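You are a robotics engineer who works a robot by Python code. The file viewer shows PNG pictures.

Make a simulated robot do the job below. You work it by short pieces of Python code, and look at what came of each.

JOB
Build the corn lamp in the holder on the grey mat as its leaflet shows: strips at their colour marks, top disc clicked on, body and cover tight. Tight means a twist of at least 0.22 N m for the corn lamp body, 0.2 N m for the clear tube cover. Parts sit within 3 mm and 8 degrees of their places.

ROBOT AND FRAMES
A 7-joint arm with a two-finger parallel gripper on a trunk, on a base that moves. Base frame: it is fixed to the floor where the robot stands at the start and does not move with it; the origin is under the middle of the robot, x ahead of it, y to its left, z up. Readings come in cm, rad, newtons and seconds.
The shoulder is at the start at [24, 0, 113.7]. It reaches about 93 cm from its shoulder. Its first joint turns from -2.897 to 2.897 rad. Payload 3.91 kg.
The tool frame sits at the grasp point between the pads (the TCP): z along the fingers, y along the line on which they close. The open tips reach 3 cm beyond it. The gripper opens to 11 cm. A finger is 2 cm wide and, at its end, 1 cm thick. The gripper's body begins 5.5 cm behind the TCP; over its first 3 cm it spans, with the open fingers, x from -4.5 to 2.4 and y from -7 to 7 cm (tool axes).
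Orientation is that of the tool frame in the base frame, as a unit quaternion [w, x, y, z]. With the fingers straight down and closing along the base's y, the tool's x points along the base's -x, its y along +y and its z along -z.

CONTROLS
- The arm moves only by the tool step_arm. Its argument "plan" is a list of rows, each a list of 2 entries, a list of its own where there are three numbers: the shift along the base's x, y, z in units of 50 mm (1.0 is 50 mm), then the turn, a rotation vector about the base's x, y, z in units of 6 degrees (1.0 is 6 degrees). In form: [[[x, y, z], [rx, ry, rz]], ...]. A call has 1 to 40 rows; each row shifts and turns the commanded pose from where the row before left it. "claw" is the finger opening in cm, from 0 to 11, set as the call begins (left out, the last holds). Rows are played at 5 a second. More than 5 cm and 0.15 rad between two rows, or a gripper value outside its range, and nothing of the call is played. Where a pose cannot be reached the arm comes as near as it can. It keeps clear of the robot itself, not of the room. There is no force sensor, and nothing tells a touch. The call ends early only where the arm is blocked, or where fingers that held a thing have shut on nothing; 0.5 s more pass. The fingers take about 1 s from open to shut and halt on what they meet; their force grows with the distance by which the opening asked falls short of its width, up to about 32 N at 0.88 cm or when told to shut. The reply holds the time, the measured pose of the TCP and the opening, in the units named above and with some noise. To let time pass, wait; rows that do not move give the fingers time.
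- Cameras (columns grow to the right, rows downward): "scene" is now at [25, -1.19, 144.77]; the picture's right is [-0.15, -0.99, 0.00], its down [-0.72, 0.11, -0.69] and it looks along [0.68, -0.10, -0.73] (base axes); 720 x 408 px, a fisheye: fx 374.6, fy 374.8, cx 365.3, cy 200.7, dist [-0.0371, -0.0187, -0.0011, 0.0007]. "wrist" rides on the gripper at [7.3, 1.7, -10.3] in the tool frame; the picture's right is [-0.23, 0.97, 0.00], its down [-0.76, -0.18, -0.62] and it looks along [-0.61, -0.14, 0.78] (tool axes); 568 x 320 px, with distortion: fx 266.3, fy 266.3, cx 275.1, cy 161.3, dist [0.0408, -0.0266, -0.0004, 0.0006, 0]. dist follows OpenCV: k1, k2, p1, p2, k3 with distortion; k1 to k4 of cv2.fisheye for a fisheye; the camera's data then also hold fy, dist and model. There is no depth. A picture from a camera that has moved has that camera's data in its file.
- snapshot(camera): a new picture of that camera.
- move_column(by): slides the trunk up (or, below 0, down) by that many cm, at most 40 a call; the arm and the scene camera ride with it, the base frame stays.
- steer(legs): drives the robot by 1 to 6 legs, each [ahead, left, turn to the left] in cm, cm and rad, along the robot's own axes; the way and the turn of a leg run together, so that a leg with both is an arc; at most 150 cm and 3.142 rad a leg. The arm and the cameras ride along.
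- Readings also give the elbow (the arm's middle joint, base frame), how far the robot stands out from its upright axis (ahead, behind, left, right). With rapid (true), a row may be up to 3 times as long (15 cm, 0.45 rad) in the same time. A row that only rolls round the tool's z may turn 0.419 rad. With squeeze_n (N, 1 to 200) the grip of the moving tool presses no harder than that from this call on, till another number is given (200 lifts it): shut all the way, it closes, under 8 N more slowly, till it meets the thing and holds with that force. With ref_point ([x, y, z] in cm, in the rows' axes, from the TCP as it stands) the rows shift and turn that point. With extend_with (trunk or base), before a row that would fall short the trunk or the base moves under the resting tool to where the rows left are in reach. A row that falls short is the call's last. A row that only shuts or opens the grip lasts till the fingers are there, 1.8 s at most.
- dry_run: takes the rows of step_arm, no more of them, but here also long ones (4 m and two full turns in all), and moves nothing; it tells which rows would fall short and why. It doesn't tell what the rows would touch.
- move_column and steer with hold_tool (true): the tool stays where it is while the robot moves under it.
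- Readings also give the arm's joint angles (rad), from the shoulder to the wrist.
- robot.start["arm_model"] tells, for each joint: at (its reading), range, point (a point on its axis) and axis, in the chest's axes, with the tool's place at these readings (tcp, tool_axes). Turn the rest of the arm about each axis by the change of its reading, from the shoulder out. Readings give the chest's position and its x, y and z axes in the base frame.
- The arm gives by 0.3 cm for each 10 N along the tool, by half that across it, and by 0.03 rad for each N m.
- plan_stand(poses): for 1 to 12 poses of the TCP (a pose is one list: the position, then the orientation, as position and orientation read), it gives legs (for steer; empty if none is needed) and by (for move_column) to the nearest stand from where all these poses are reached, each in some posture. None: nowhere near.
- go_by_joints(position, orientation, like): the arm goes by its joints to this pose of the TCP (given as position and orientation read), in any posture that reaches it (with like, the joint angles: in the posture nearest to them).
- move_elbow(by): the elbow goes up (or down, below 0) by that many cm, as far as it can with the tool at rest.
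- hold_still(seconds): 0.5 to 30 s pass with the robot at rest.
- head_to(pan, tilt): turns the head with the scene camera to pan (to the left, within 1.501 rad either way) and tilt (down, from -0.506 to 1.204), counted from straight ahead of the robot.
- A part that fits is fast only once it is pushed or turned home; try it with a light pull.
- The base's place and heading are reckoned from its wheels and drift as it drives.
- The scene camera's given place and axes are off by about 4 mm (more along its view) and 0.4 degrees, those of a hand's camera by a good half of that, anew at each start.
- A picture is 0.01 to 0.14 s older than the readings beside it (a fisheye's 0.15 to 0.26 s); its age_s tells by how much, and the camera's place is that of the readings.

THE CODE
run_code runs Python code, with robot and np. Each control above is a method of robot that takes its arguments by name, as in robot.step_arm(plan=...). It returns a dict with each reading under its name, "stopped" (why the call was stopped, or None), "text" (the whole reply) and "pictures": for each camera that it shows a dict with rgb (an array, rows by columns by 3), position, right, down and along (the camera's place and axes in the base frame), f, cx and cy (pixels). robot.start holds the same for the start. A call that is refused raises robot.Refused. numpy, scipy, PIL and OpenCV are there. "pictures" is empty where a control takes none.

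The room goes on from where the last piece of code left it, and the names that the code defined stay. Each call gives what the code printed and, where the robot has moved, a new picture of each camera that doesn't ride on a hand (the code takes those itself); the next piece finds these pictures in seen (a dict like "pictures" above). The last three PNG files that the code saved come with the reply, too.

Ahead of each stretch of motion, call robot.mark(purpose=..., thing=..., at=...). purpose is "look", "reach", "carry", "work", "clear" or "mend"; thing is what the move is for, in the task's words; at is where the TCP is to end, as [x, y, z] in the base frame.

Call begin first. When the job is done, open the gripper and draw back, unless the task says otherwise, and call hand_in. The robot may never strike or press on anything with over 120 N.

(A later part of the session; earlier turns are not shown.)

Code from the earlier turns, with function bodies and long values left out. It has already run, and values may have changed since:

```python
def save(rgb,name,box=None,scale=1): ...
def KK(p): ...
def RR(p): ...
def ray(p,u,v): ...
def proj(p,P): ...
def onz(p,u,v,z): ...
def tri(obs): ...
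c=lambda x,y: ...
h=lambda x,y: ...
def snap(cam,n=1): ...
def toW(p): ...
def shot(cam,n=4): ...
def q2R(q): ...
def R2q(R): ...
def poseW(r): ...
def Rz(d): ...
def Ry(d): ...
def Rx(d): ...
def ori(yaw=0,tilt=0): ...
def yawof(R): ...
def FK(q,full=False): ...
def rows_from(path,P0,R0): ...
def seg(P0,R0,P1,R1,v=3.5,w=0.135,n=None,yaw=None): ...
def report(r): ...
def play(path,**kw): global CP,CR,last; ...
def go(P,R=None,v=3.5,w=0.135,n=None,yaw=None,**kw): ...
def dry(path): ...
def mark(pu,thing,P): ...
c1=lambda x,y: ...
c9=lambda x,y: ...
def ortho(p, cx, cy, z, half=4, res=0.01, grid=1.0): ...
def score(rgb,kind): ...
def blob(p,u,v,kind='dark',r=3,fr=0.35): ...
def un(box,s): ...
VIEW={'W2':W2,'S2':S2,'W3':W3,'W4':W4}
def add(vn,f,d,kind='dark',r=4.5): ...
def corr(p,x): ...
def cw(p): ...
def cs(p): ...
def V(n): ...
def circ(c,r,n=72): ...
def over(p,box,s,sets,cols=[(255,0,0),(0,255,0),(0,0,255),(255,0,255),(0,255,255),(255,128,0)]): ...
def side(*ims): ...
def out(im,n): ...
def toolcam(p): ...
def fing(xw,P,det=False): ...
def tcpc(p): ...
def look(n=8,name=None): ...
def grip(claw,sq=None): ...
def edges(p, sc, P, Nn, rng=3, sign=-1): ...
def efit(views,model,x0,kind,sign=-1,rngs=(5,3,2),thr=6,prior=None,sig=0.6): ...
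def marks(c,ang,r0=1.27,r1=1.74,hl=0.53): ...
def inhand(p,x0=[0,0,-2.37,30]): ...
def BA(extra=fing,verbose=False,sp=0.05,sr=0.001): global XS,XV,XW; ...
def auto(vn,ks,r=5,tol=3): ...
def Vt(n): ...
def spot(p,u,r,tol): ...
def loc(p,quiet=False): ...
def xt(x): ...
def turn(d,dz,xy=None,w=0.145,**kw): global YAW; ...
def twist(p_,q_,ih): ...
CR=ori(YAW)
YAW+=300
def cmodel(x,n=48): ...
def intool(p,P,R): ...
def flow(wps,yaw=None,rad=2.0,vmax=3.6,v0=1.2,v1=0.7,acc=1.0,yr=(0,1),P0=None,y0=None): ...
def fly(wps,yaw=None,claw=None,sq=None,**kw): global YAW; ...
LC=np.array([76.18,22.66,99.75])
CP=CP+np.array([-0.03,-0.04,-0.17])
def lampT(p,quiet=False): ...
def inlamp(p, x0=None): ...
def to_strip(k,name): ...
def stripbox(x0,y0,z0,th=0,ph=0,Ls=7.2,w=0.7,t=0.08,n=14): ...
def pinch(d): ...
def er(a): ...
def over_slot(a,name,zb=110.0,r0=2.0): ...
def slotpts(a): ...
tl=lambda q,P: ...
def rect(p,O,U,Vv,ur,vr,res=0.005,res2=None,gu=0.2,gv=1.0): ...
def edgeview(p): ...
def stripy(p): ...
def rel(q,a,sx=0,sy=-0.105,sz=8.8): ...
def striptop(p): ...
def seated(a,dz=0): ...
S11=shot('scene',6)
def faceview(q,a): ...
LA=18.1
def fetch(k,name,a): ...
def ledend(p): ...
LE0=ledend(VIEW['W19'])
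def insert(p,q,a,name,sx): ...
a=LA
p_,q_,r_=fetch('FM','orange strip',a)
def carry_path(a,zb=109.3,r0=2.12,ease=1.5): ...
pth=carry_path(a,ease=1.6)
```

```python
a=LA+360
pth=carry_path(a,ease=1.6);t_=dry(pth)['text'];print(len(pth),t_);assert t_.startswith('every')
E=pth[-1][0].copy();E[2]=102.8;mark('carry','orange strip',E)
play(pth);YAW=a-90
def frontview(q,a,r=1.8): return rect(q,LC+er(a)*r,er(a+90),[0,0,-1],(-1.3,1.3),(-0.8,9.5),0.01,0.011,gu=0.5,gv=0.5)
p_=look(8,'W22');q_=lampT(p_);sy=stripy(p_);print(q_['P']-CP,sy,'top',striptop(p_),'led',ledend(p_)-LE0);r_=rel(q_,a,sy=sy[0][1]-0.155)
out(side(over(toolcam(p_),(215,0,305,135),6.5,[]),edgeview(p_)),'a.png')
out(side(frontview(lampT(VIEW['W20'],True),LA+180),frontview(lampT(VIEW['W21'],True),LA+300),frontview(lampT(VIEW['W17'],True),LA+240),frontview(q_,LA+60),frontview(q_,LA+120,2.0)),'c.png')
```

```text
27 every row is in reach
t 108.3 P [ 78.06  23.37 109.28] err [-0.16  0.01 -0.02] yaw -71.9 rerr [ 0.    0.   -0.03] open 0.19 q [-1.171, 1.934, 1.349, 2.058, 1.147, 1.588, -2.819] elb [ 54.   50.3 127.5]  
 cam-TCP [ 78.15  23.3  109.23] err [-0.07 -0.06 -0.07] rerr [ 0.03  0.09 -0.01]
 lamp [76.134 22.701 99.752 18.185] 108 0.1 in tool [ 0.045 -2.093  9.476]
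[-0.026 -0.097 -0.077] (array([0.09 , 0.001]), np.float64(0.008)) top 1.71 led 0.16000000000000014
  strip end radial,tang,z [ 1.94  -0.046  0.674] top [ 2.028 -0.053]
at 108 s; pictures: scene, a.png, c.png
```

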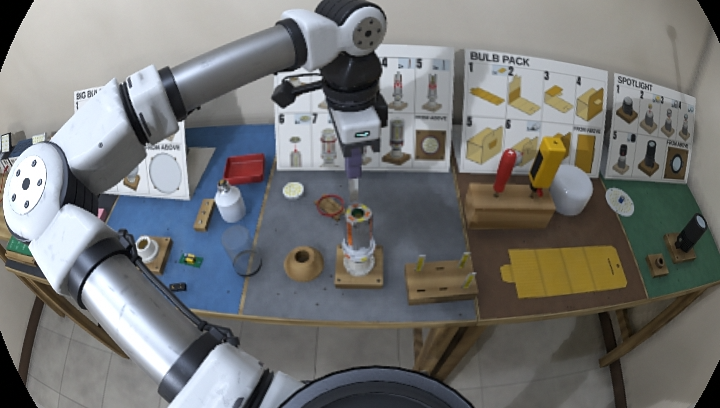

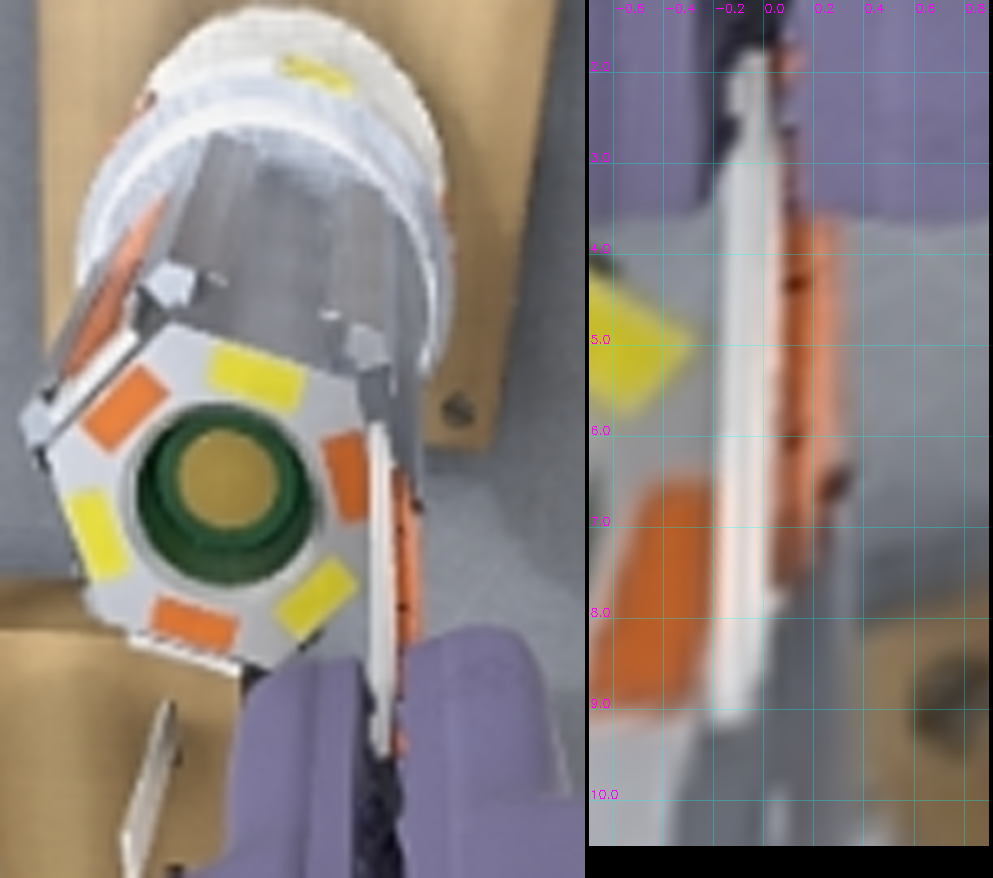

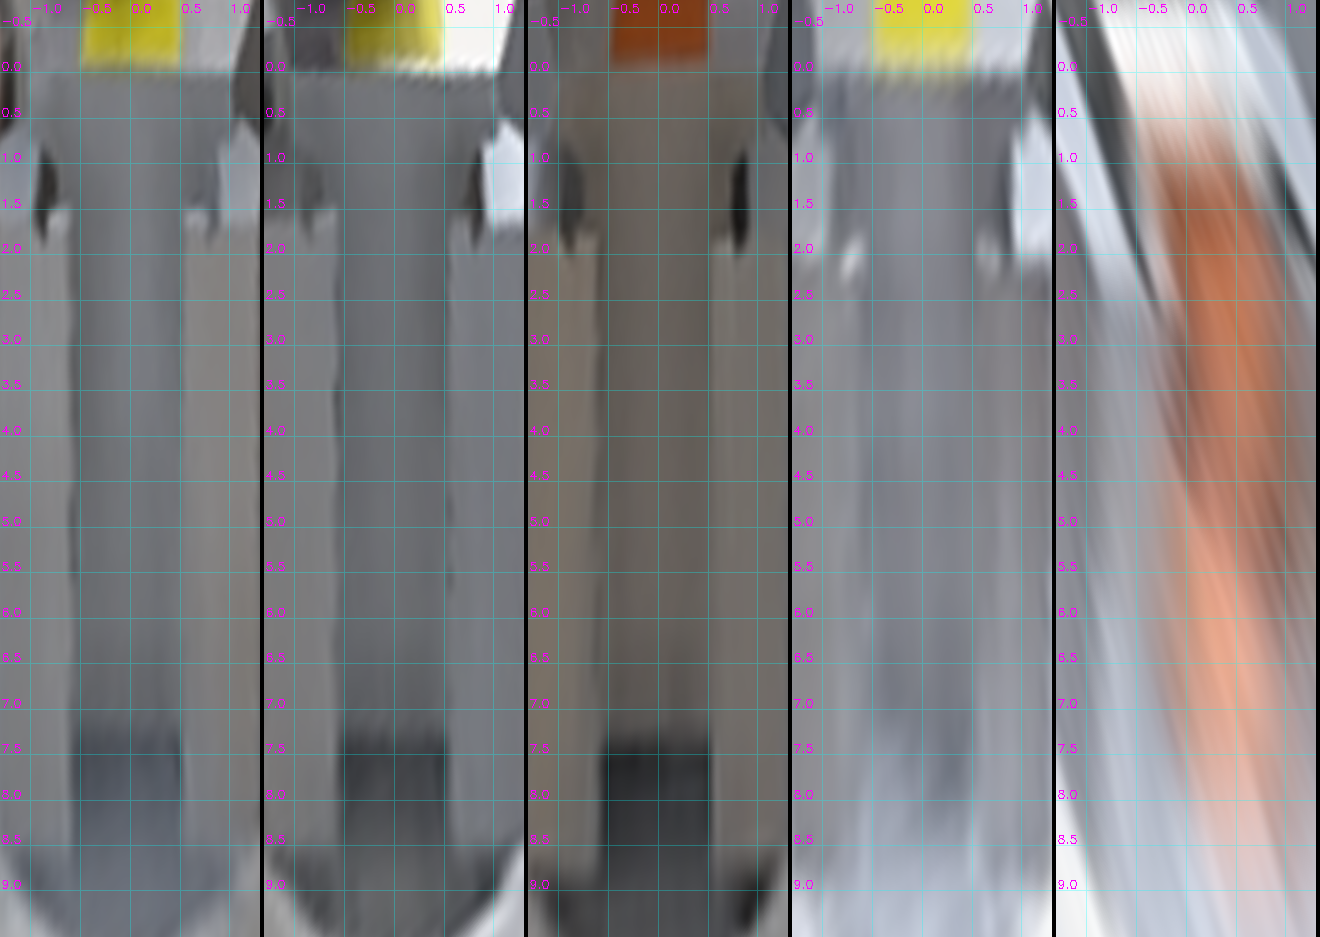

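```python
rel.__defaults__=(0,-0.105,9.0)
p_,q_,ok=insert(p_,q_,a,'orange strip',0.03);VIEW['W23']=p_
```

```text
strip end radial,tang,z [ 1.94  -0.016  0.474] top [ 2.028 -0.023]
t 109.8 P [ 78.13  23.24 107.07] err [-0.09 -0.14 -0.06] yaw -72.2 rerr [-0.15 -0.06 -0.27] open 0.19 q [-1.168, 1.915, 1.389, 2.08, 1.183, 1.555, -2.824] elb [ 54.3  50.7 126.8]  
 cam-TCP [ 78.15  23.33 107.27] err [-0.06 -0.04  0.15] rerr [ 0.02  0.24 -0.27]
 lamp [76.07  22.744 99.858 18.136] 96 0.08 in tool [ 0.064 -2.136  7.425]
[ 0.077 -0.081] 1.71 [ 0.049 -0.122  0.04 ]
  strip end radial,tang,z [ 1.894 -0.04  -1.582] top [ 2.08  -0.052]
t 111.0 P [ 78.01  23.38 102.73] err [-0.15  0.03 -0.11] yaw -72.3 rerr [ 0.05  0.1  -0.36] open 0.19 q [-1.161, 1.873, 1.482, 2.124, 1.265, 1.487, -2.847] elb [ 54.9  50.9 125.2]  
 cam-TCP [ 78.11  23.25 102.86] err [-0.06 -0.11  0.02] rerr [-0.02  0.09 -0.17]
 lamp [76.167 22.691 99.829 18.209] 65 0.09 in tool [ 0.067 -2.011  3.037]
1.7 [-0.047 -0.139 -0.057]
t 111.8 P [ 78.01  23.38 102.73] err [-0.15  0.03 -0.11] yaw -72.3 rerr [ 0.05  0.1  -0.36] open 1.81 q [-1.161, 1.873, 1.482, 2.126, 1.265, 1.487, -2.847] elb [ 54.9  50.9 125.2]  
 cam-TCP [ 78.11  23.25 102.86] err [-0.06 -0.11  0.02] rerr [-0.03  0.08 -0.17]
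 lamp [76.171 22.686 99.827 18.22 ] 77 0.1 in tool [ 0.063 -2.011  3.039]
at 112 s; pictures: scene, a.png, b.png
```

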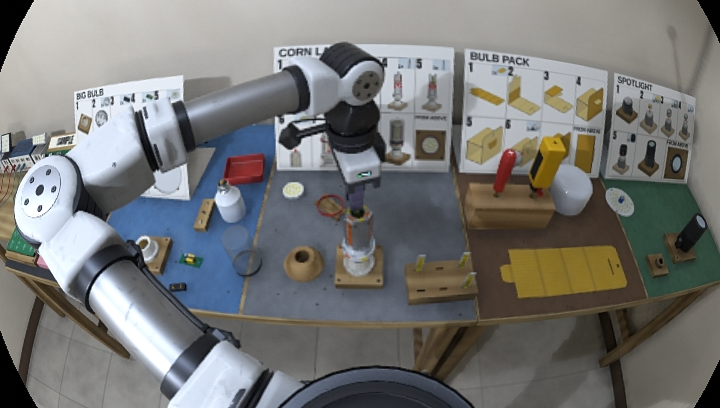

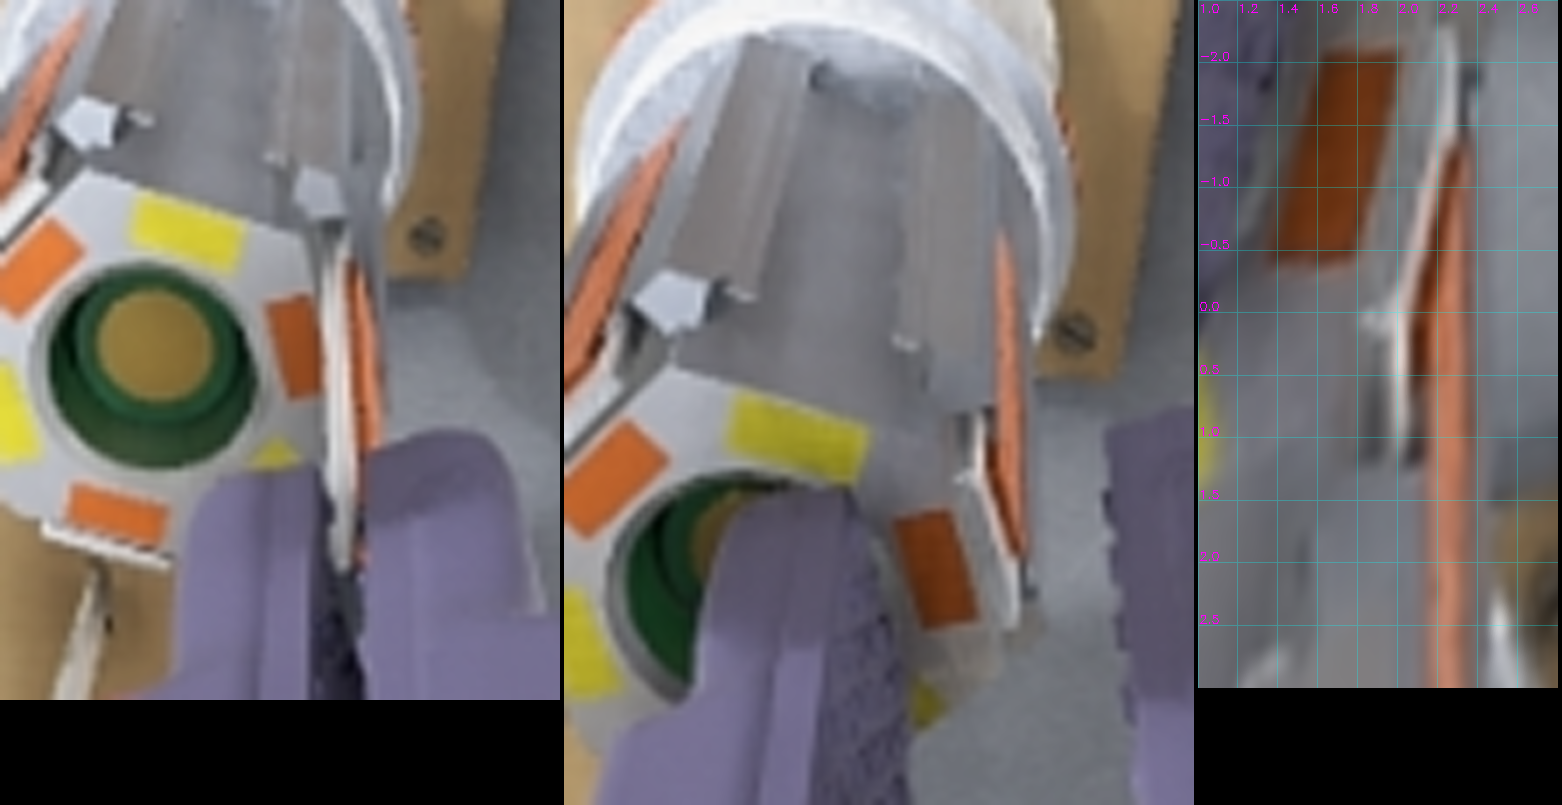

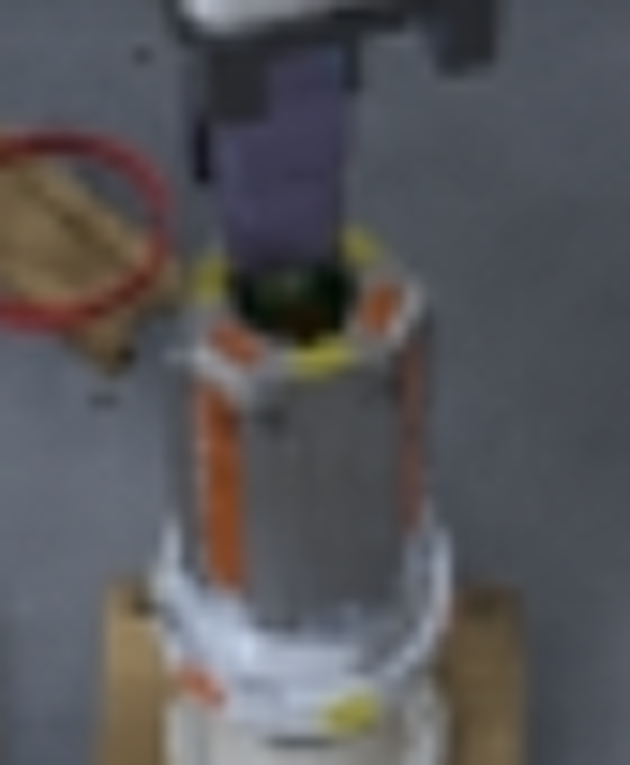

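```python
a=LA+180
p_,q_,r_=fetch('FL','yellow strip',a);print('led',ledend(p_)-LE0);VIEW['W24']=p_
```

```text
t 117.9 P [73.76 11.75 92.01] err [-0.27  0.08 -0.11] yaw 93.1 rerr [ 0.1  -0.06 -0.13] open 1.81 q [-0.878, 1.499, 1.587, 2.258, 1.635, 1.607, 0.136] elb [ 63.5  46.3 111.5]  
 cam-TCP [73.92 11.64 92.09] err [-0.11 -0.03 -0.03] rerr [ 0.15 -0.07 -0.07]
 loc [] res 0.00 TCP [73.92 11.64 92.09] err [-0.11 -0.03 -0.03] rerr [ 0.15 -0.07 -0.07]
 strip in tool [ 0.041 -0.069  1.711]
t 119.9 P [73.78 11.75 92.01] err [-0.25  0.08 -0.11] yaw 93.1 rerr [ 0.03 -0.16 -0.13] open 0.19 q [-0.878, 1.499, 1.587, 2.258, 1.637, 1.606, 0.136] elb [ 63.5  46.3 111.5]  
 cam-TCP [73.93 11.64 92.09] err [-0.1  -0.03 -0.03] rerr [ 0.15 -0.17 -0.06]
t 122.5 P [ 73.88  22.17 109.33] err [-0.31  0.13  0.03] yaw 108.1 rerr [ 0.16 -0.2  -0.03] open 0.19 q [-1.178, 1.801, 1.223, 2.189, 1.182, 1.71, 0.178] elb [ 54.3  51.6 123.7]  
 cam-TCP [ 74.04  22.12 109.35] err [-0.16  0.08  0.05] rerr [ 0.14 -0.23 -0.02]
 lamp [76.158 22.672 99.727 18.197] 108 0.09 in tool [ 0.142 -2.144  9.628]
[-0.135  0.065  0.069] (array([ 0.087, -0.028]), np.float64(0.006)) top 1.88
  strip end radial,tang,z [ 1.963 -0.142  0.619] top [ 2.101 -0.135]
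led 0.33000000000000007
at 123 s; pictures: scene, a.png, b.png
```

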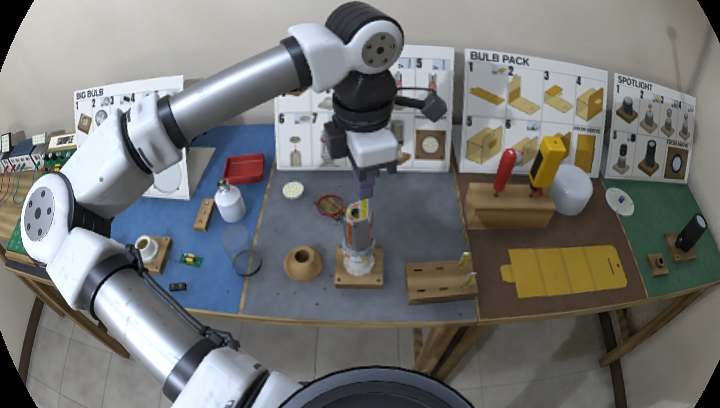

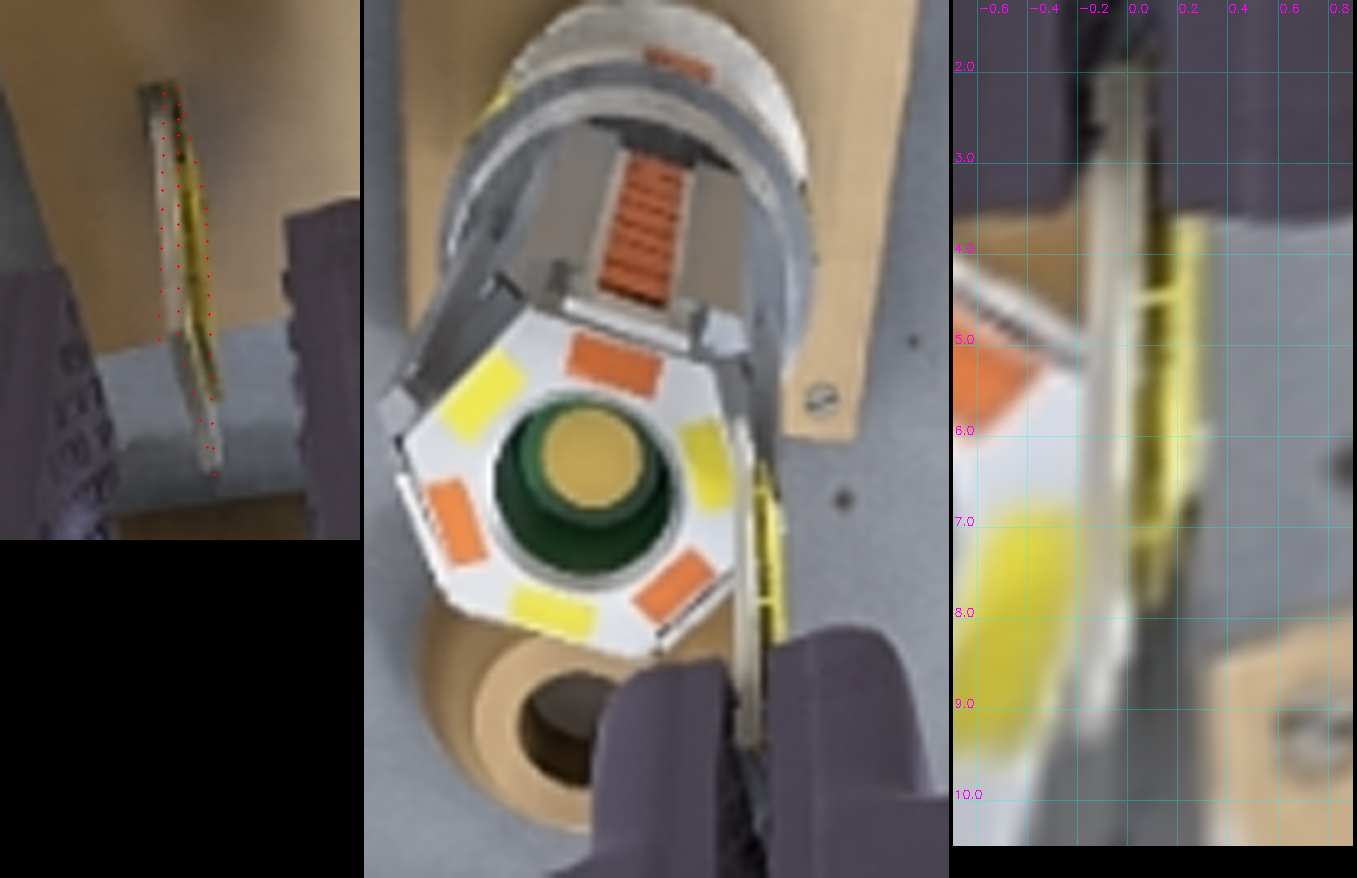

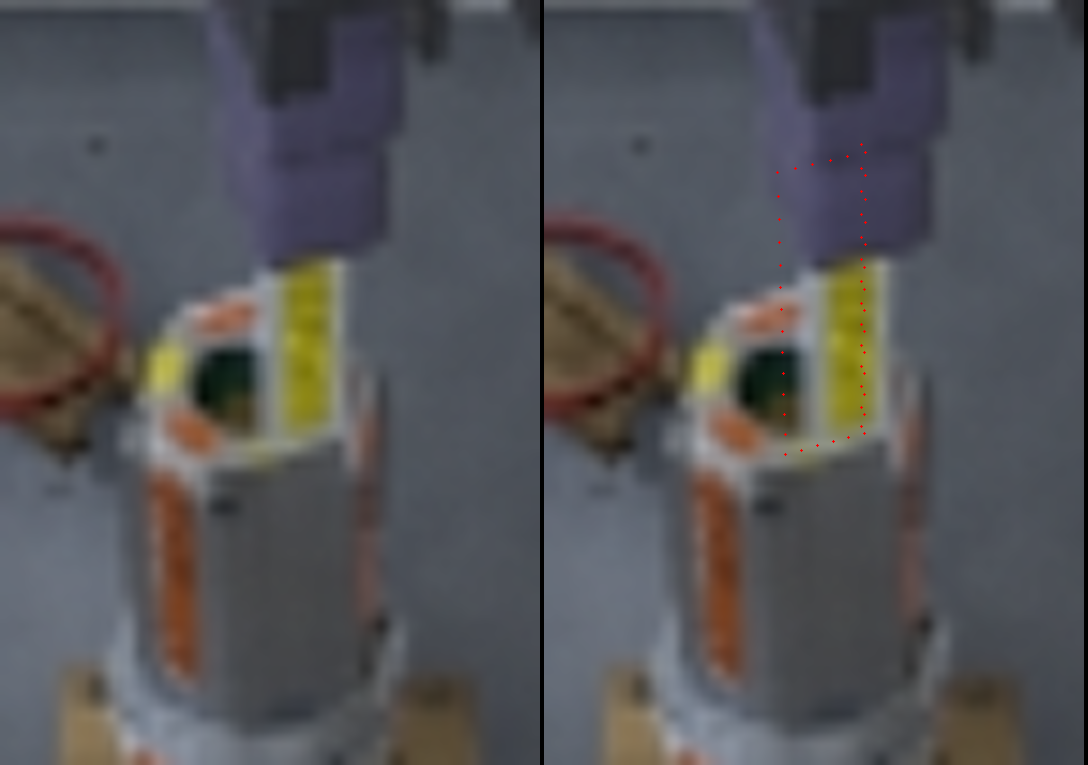

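```python
p2=look(4);q2=lampT(p2);S=shot('scene',6);print(S['position'],S11['position'],S['age_s'],p2['age_s'])
out(side(over(cs(S),(330,170,390,255),9,[]),over(cs(S),(330,170,390,255),9,[stripbox(0.1,-.09,1.75,Ls=7.25)@q2['R'].T+q2['P'],marks(LC,LA)[0]])),'b.png')
```

```text
cam-TCP [ 74.04  22.12 109.35] err [-0.16  0.08  0.05] rerr [ 0.14 -0.23 -0.02]
 lamp [76.158 22.675 99.724 18.197] 108 0.09 in tool [ 0.139 -2.145  9.632]
[ 38.801  20.953 144.91 ] [ 38.827  20.942 145.   ] 0.22 0.045
at 123 s; pictures: b.png
```

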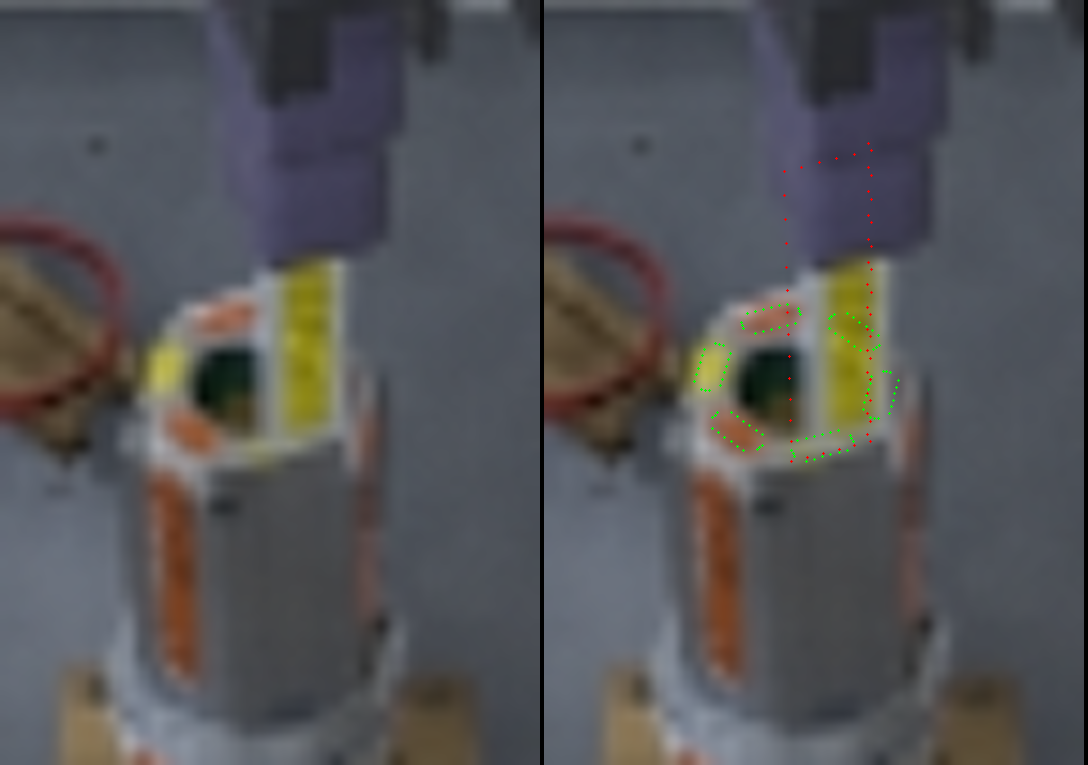

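```python
last=robot.hold_still(seconds=0.5);report(last)
p_=look(6);q_=lampT(p_);S=shot('scene',6);sy=stripy(p_);r_=rel(q_,a,sx=0.1,sy=sy[0][1]-0.155)
out(side(over(cs(S),(330,170,390,255),9,[]),over(cs(S),(330,170,390,255),9,[stripbox(0.1,-.09,1.75,Ls=7.25)@q_['R'].T+q_['P'],marks(LC,LA)[0]])),'b.png')
```

```text
t 123.0 P [ 73.9   22.13 109.34] err [-0.29  0.09  0.04] yaw 108.1 rerr [ 0.16 -0.2  -0.03] open 0.19 q [-1.176, 1.803, 1.223, 2.189, 1.182, 1.71, 0.176] elb [ 54.3  51.6 123.7]  
 cam-TCP [ 74.06  22.09 109.36] err [-0.14  0.04  0.06] rerr [ 0.16 -0.24 -0.04]
 lamp [76.152 22.693 99.702 18.13 ] 108 0.1 in tool [ 0.084 -2.133  9.667]
  strip end radial,tang,z [1.953 0.015 0.657] top [2.093 0.024]
at 123 s; pictures: scene, b.png
```

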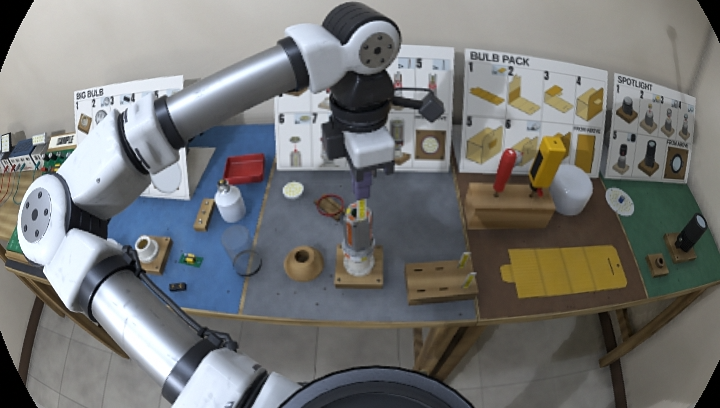

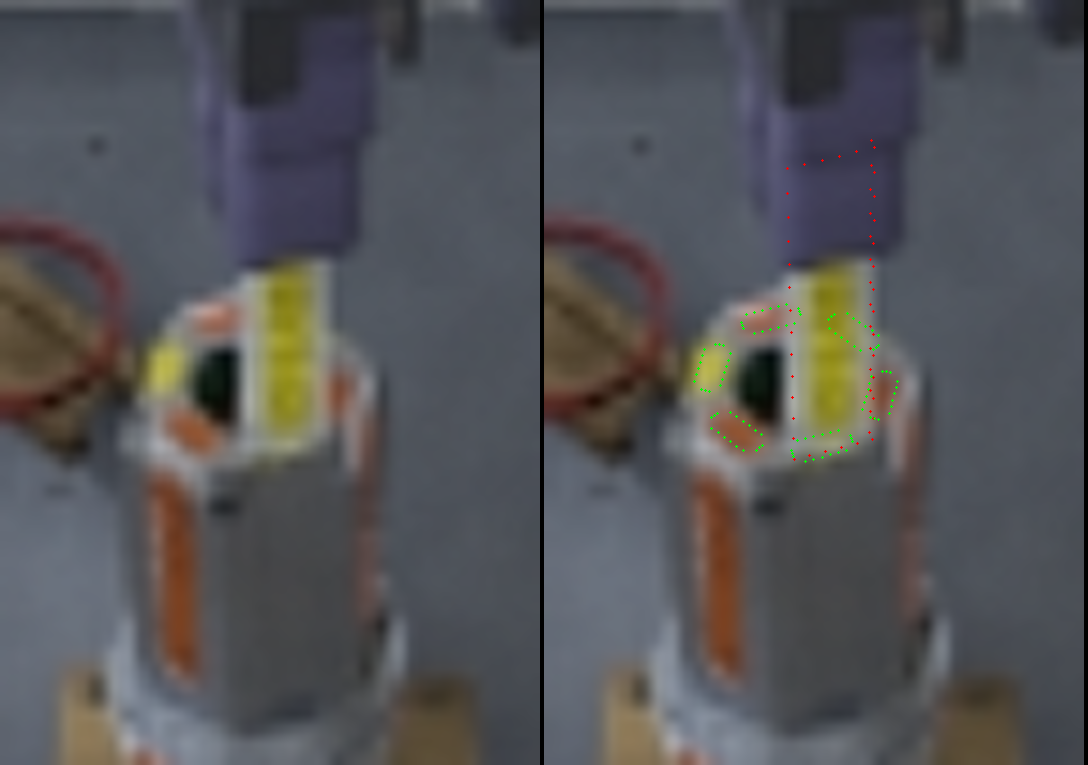

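```python
def fly(wps,yaw=None,claw=None,sq=None,rest=1,**kw):
    global YAW
    pth=flow(wps,yaw,**kw);t_=dry(pth[:40] if len(pth)<=40 else pth[::-1][::2][::-1])['text']
    assert t_.startswith('every'),t_
    k={}
    if claw is not None: k['claw']=claw
    if sq is not None: k['squeeze_n']=sq
    r=play(pth+[pth[-1]]*rest,**k)
    if yaw is not None: YAW=yaw
    return r
p_,q_,ok=insert(p_,q_,a,'yellow strip',0.09);VIEW['W25']=p_
out(side(frontview(q_,LA+240,2.0),over(q_,(205,0,305,150),6,[])),'c.png')
```

```text
strip end radial,tang,z [1.953 0.005 0.657] top [2.093 0.014]
t 124.6 P [ 74.05  21.96 106.96] err [-0.16 -0.1   0.02] yaw 108.1 rerr [ 0.31 -0.15 -0.03] open 0.19 q [-1.178, 1.775, 1.274, 2.217, 1.232, 1.679, 0.171] elb [ 54.3  52.  122.4]  
 cam-TCP [ 74.12  22.   107.01] err [-0.09 -0.06  0.06] rerr [ 0.21 -0.1  -0.2 ]
 lamp [76.157 22.617 99.755 18.069] 95 0.1 in tool [ 0.055 -2.104  7.257]
[ 0.151 -0.084] 1.87 [-0.063 -0.014  0.058]
  strip end radial,tang,z [ 1.86   0.024 -1.748] top [2.043 0.042]
t 125.8 P [ 74.1   21.98 102.81] err [-0.19 -0.1  -0.03] yaw 108.1 rerr [ 0.16 -0.2  -0.03] open 0.19 q [-1.182, 1.73, 1.37, 2.255, 1.325, 1.625, 0.161] elb [ 54.7  52.2 120.5]  
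 cam-TCP [ 74.29  22.12 102.81] err [ 0.    0.04 -0.03] rerr [ 0.17 -0.24 -0.24]
 lamp [76.238 22.673 99.736 18.066] 65 0.09 in tool [ 0.074 -2.012  3.084]
1.83 [-0.058  0.027 -0.016]
t 126.6 P [ 74.09  21.97 102.8 ] err [-0.2  -0.11 -0.04] yaw 108.1 rerr [ 0.16 -0.2  -0.03] open 1.78 q [-1.182, 1.73, 1.37, 2.255, 1.325, 1.627, 0.161] elb [ 54.7  52.2 120.5]  
 cam-TCP [ 74.28  22.11 102.81] err [-0.01  0.04 -0.03] rerr [ 0.17 -0.24 -0.25]
 lamp [76.236 22.672 99.746 18.06 ] 78 0.08 in tool [ 0.074 -2.019  3.074]
at 127 s; pictures: scene, a.png, b.png, c.png
```

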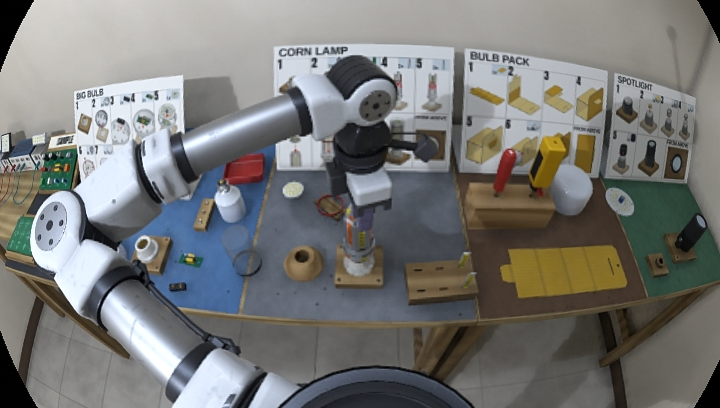

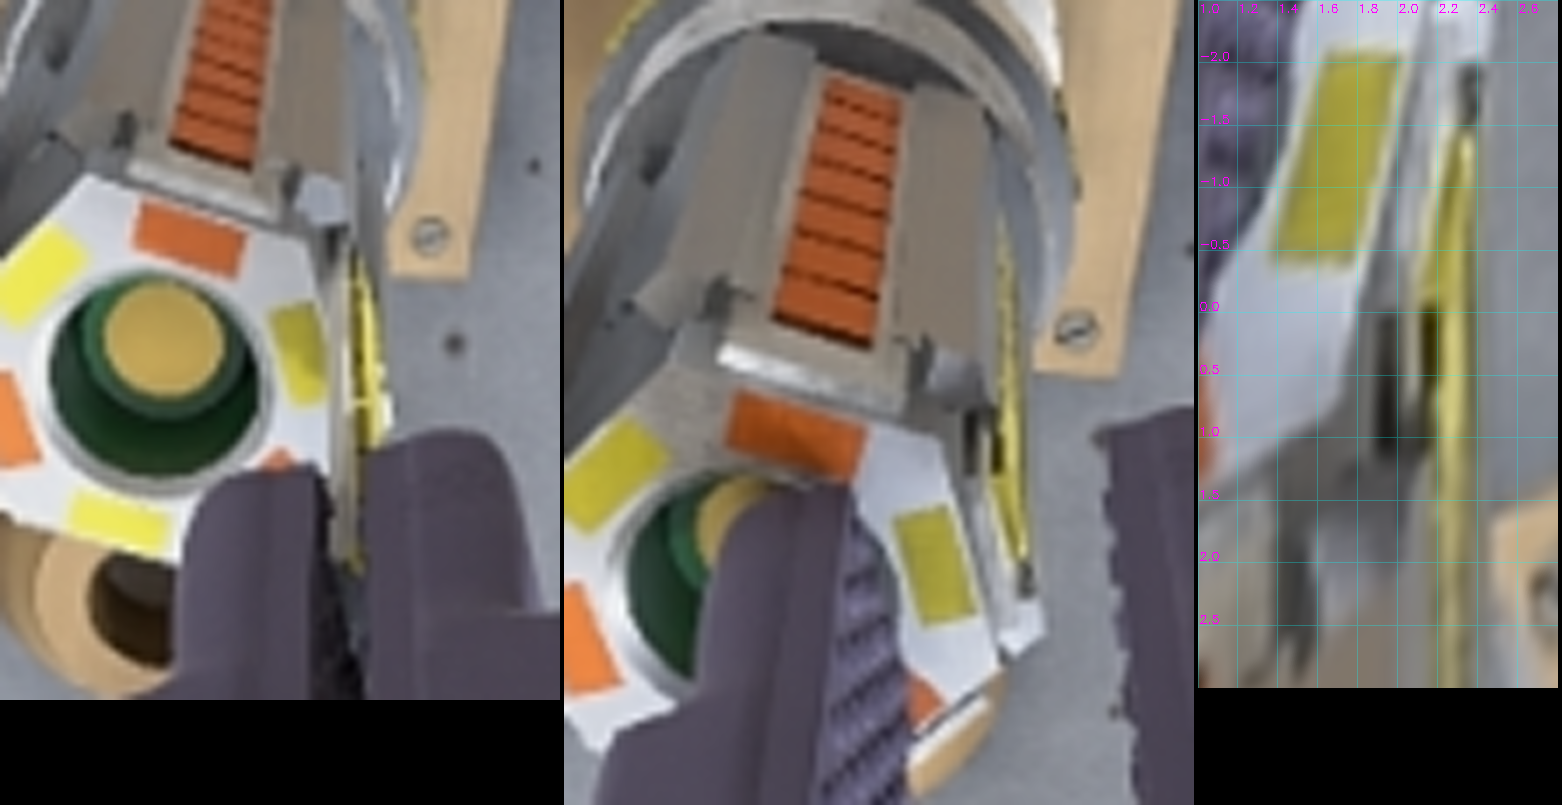

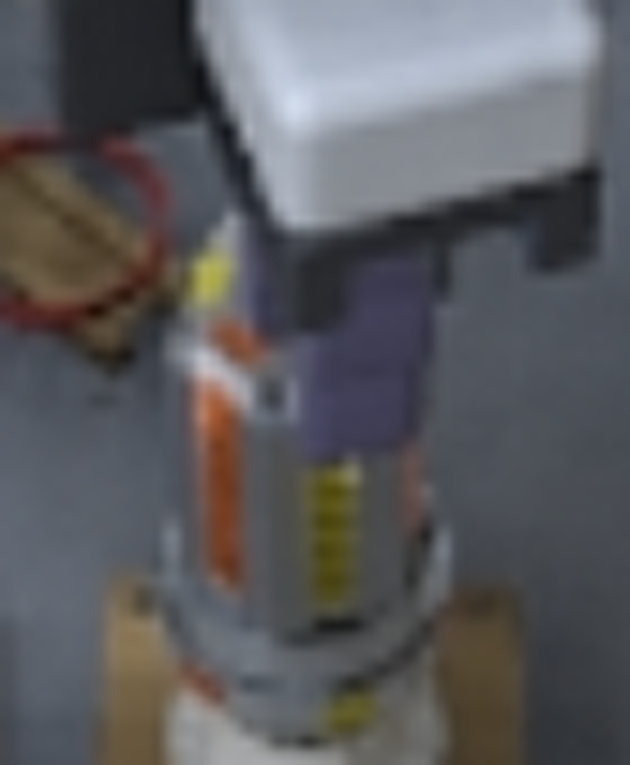

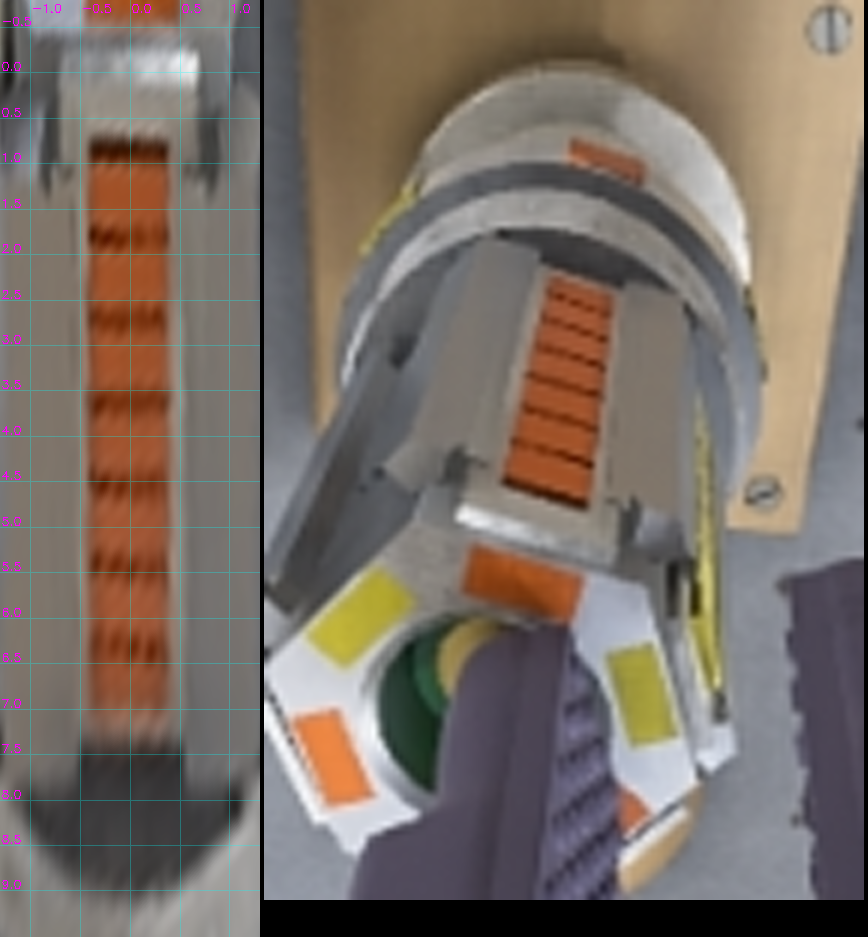

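```python
a=LA+60
p_,q_,r_=fetch('NR','yellow strip',a);print('led',ledend(p_)-LE0);VIEW['W26']=p_
```

```text
t 129.4 P [69.91  3.13 92.17] err [-0.19  0.1   0.05] yaw 93.3 rerr [ 0.1  -0.06  0.12] open 1.78 q [-0.621, 1.688, 1.663, 2.274, 1.545, 1.426, -0.131] elb [ 69.   39.  117.5]  
 cam-TCP [70.1   3.06 92.27] err [-0.    0.03  0.15] rerr [ 0.02 -0.13 -0.01]
 loc ['m7'] res 0.03 TCP [70.1   3.09 92.28] err [-0.    0.06  0.16] rerr [ 0.03 -0.13 -0.02]
 strip in tool [0.121 0.051 1.91 ]
t 130.4 P [69.95  2.91 92.15] err [-0.16 -0.    0.03] yaw 93.3 rerr [ 0.1  -0.06  0.12] open 0.17 q [-0.616, 1.688, 1.665, 2.272, 1.545, 1.426, -0.134] elb [ 69.2  38.8 117.9]  
 cam-TCP [70.02  2.88 92.27] err [-0.09 -0.03  0.15] rerr [ 0.06 -0.15 -0.05]
t 134.5 P [ 76.38  24.91 109.36] err [-0.26  0.13  0.06] yaw -12.0 rerr [-0.09 -0.24 -0.1 ] open 0.2 q [-1.201, 1.791, 1.25, 2.108, 1.216, 1.721, 2.379] elb [ 53.8  52.2 123. ]  
 cam-TCP [ 76.47  24.72 109.36] err [-0.17 -0.05  0.06] rerr [-0.2  -0.16 -0.18]
 lamp [76.066 22.604 99.763 17.991] 108 0.09 in tool [-0.012 -2.128  9.604]
[-0.06   0.003  0.047] (array([0.063, 0.01 ]), np.float64(0.014)) top 1.74
  strip end radial,tang,z [1.984 0.008 0.598] top [2.073 0.03 ]
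led 0.13999999999999968
at 134 s; pictures: scene, a.png, b.png
```

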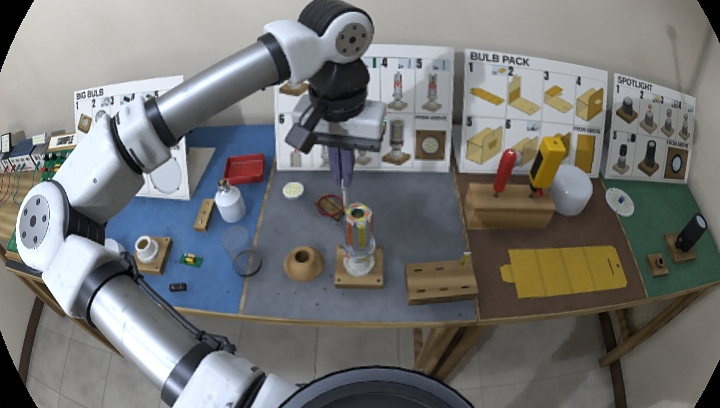

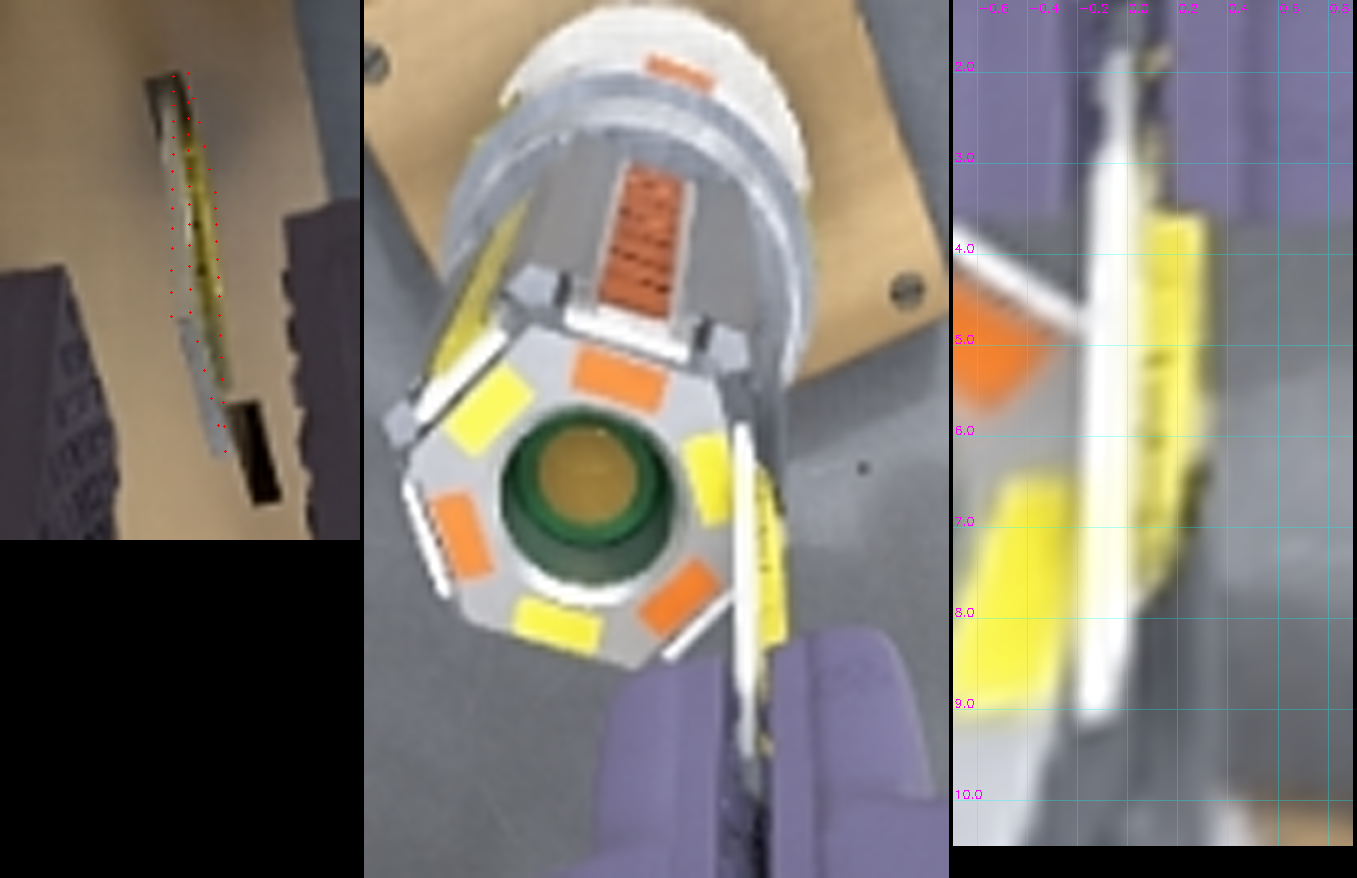

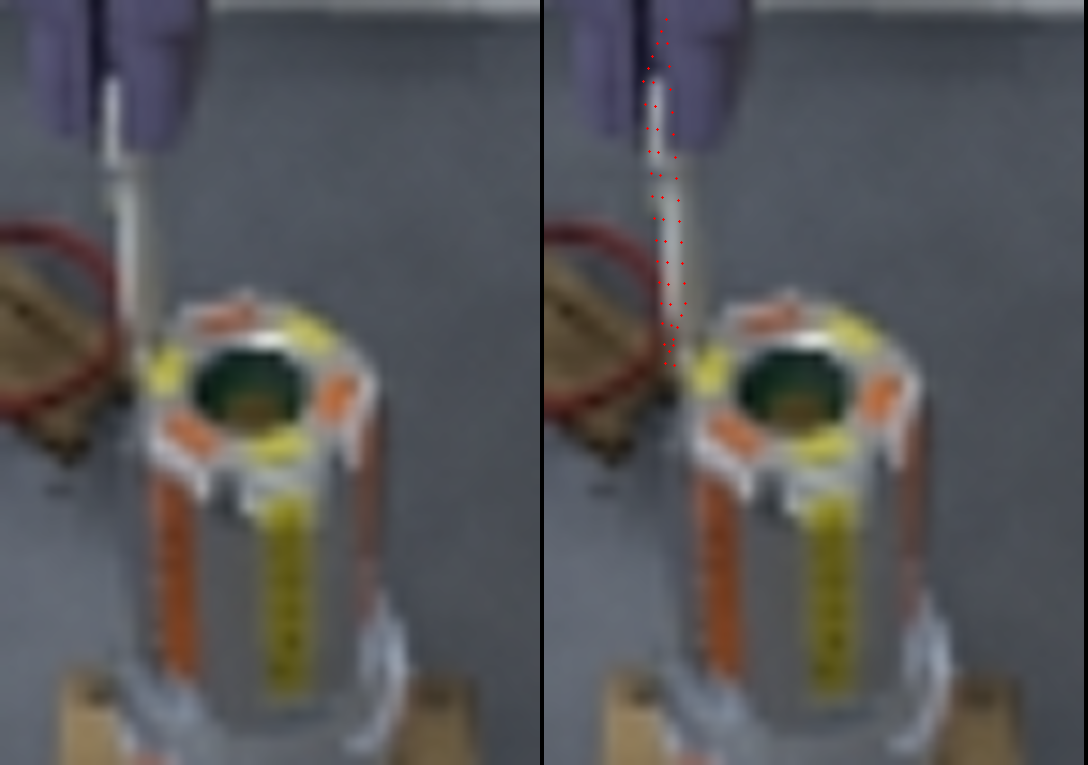

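```python
p_,q_,ok=insert(p_,q_,a,'yellow strip',0.0);VIEW['W27']=p_
```

```text
strip end radial,tang,z [1.984 0.008 0.598] top [2.073 0.03 ]
t 136.0 P [ 76.47  24.75 106.9 ] err [-0.18  0.02 -0.1 ] yaw -11.9 rerr [-0.22 -0.13  0.01] open 0.2 q [-1.203, 1.761, 1.295, 2.138, 1.262, 1.691, 2.367] elb [ 53.7  52.4 122.1]  
 cam-TCP [ 76.51  24.59 107.01] err [-0.14 -0.14  0.  ] rerr [-0.24 -0.18 -0.07]
 lamp [76.112 22.608 99.771 18.18 ] 90 0.09 in tool [ 0.007 -1.993  7.241]
[0.026 0.068] 1.73 [-0.068 -0.086 -0.018]
  strip end radial,tang,z [ 1.899 -0.016 -1.766] top [1.934 0.01 ]
t 137.2 P [ 76.5   24.68 102.87] err [-0.14 -0.    0.03] yaw -12.0 rerr [-0.09 -0.24 -0.1 ] open 0.2 q [-1.203, 1.712, 1.382, 2.176, 1.349, 1.641, 2.356] elb [ 53.8  52.8 120. ]  
 cam-TCP [ 76.56  24.6  102.85] err [-0.07 -0.09  0.01] rerr [-0.11 -0.21 -0.05]
 lamp [76.142 22.708 99.792 18.071] 64 0.09 in tool [ 0.032 -1.934  3.062]
1.73 [-0.037 -0.138 -0.03 ]
t 138.0 P [ 76.52  24.71 102.88] err [-0.12  0.03  0.04] yaw -12.0 rerr [-0.21 -0.25 -0.1 ] open 1.78 q [-1.204, 1.712, 1.382, 2.175, 1.349, 1.641, 2.358] elb [ 53.8  53.  120. ]  
 cam-TCP [ 76.57  24.63 102.86] err [-0.06 -0.06  0.02] rerr [-0.17 -0.18 -0.05]
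 lamp [76.133 22.708 99.786 18.193] 79 0.09 in tool [ 0.046 -1.964  3.08 ]
at 138 s; pictures: scene, a.png, b.png
```

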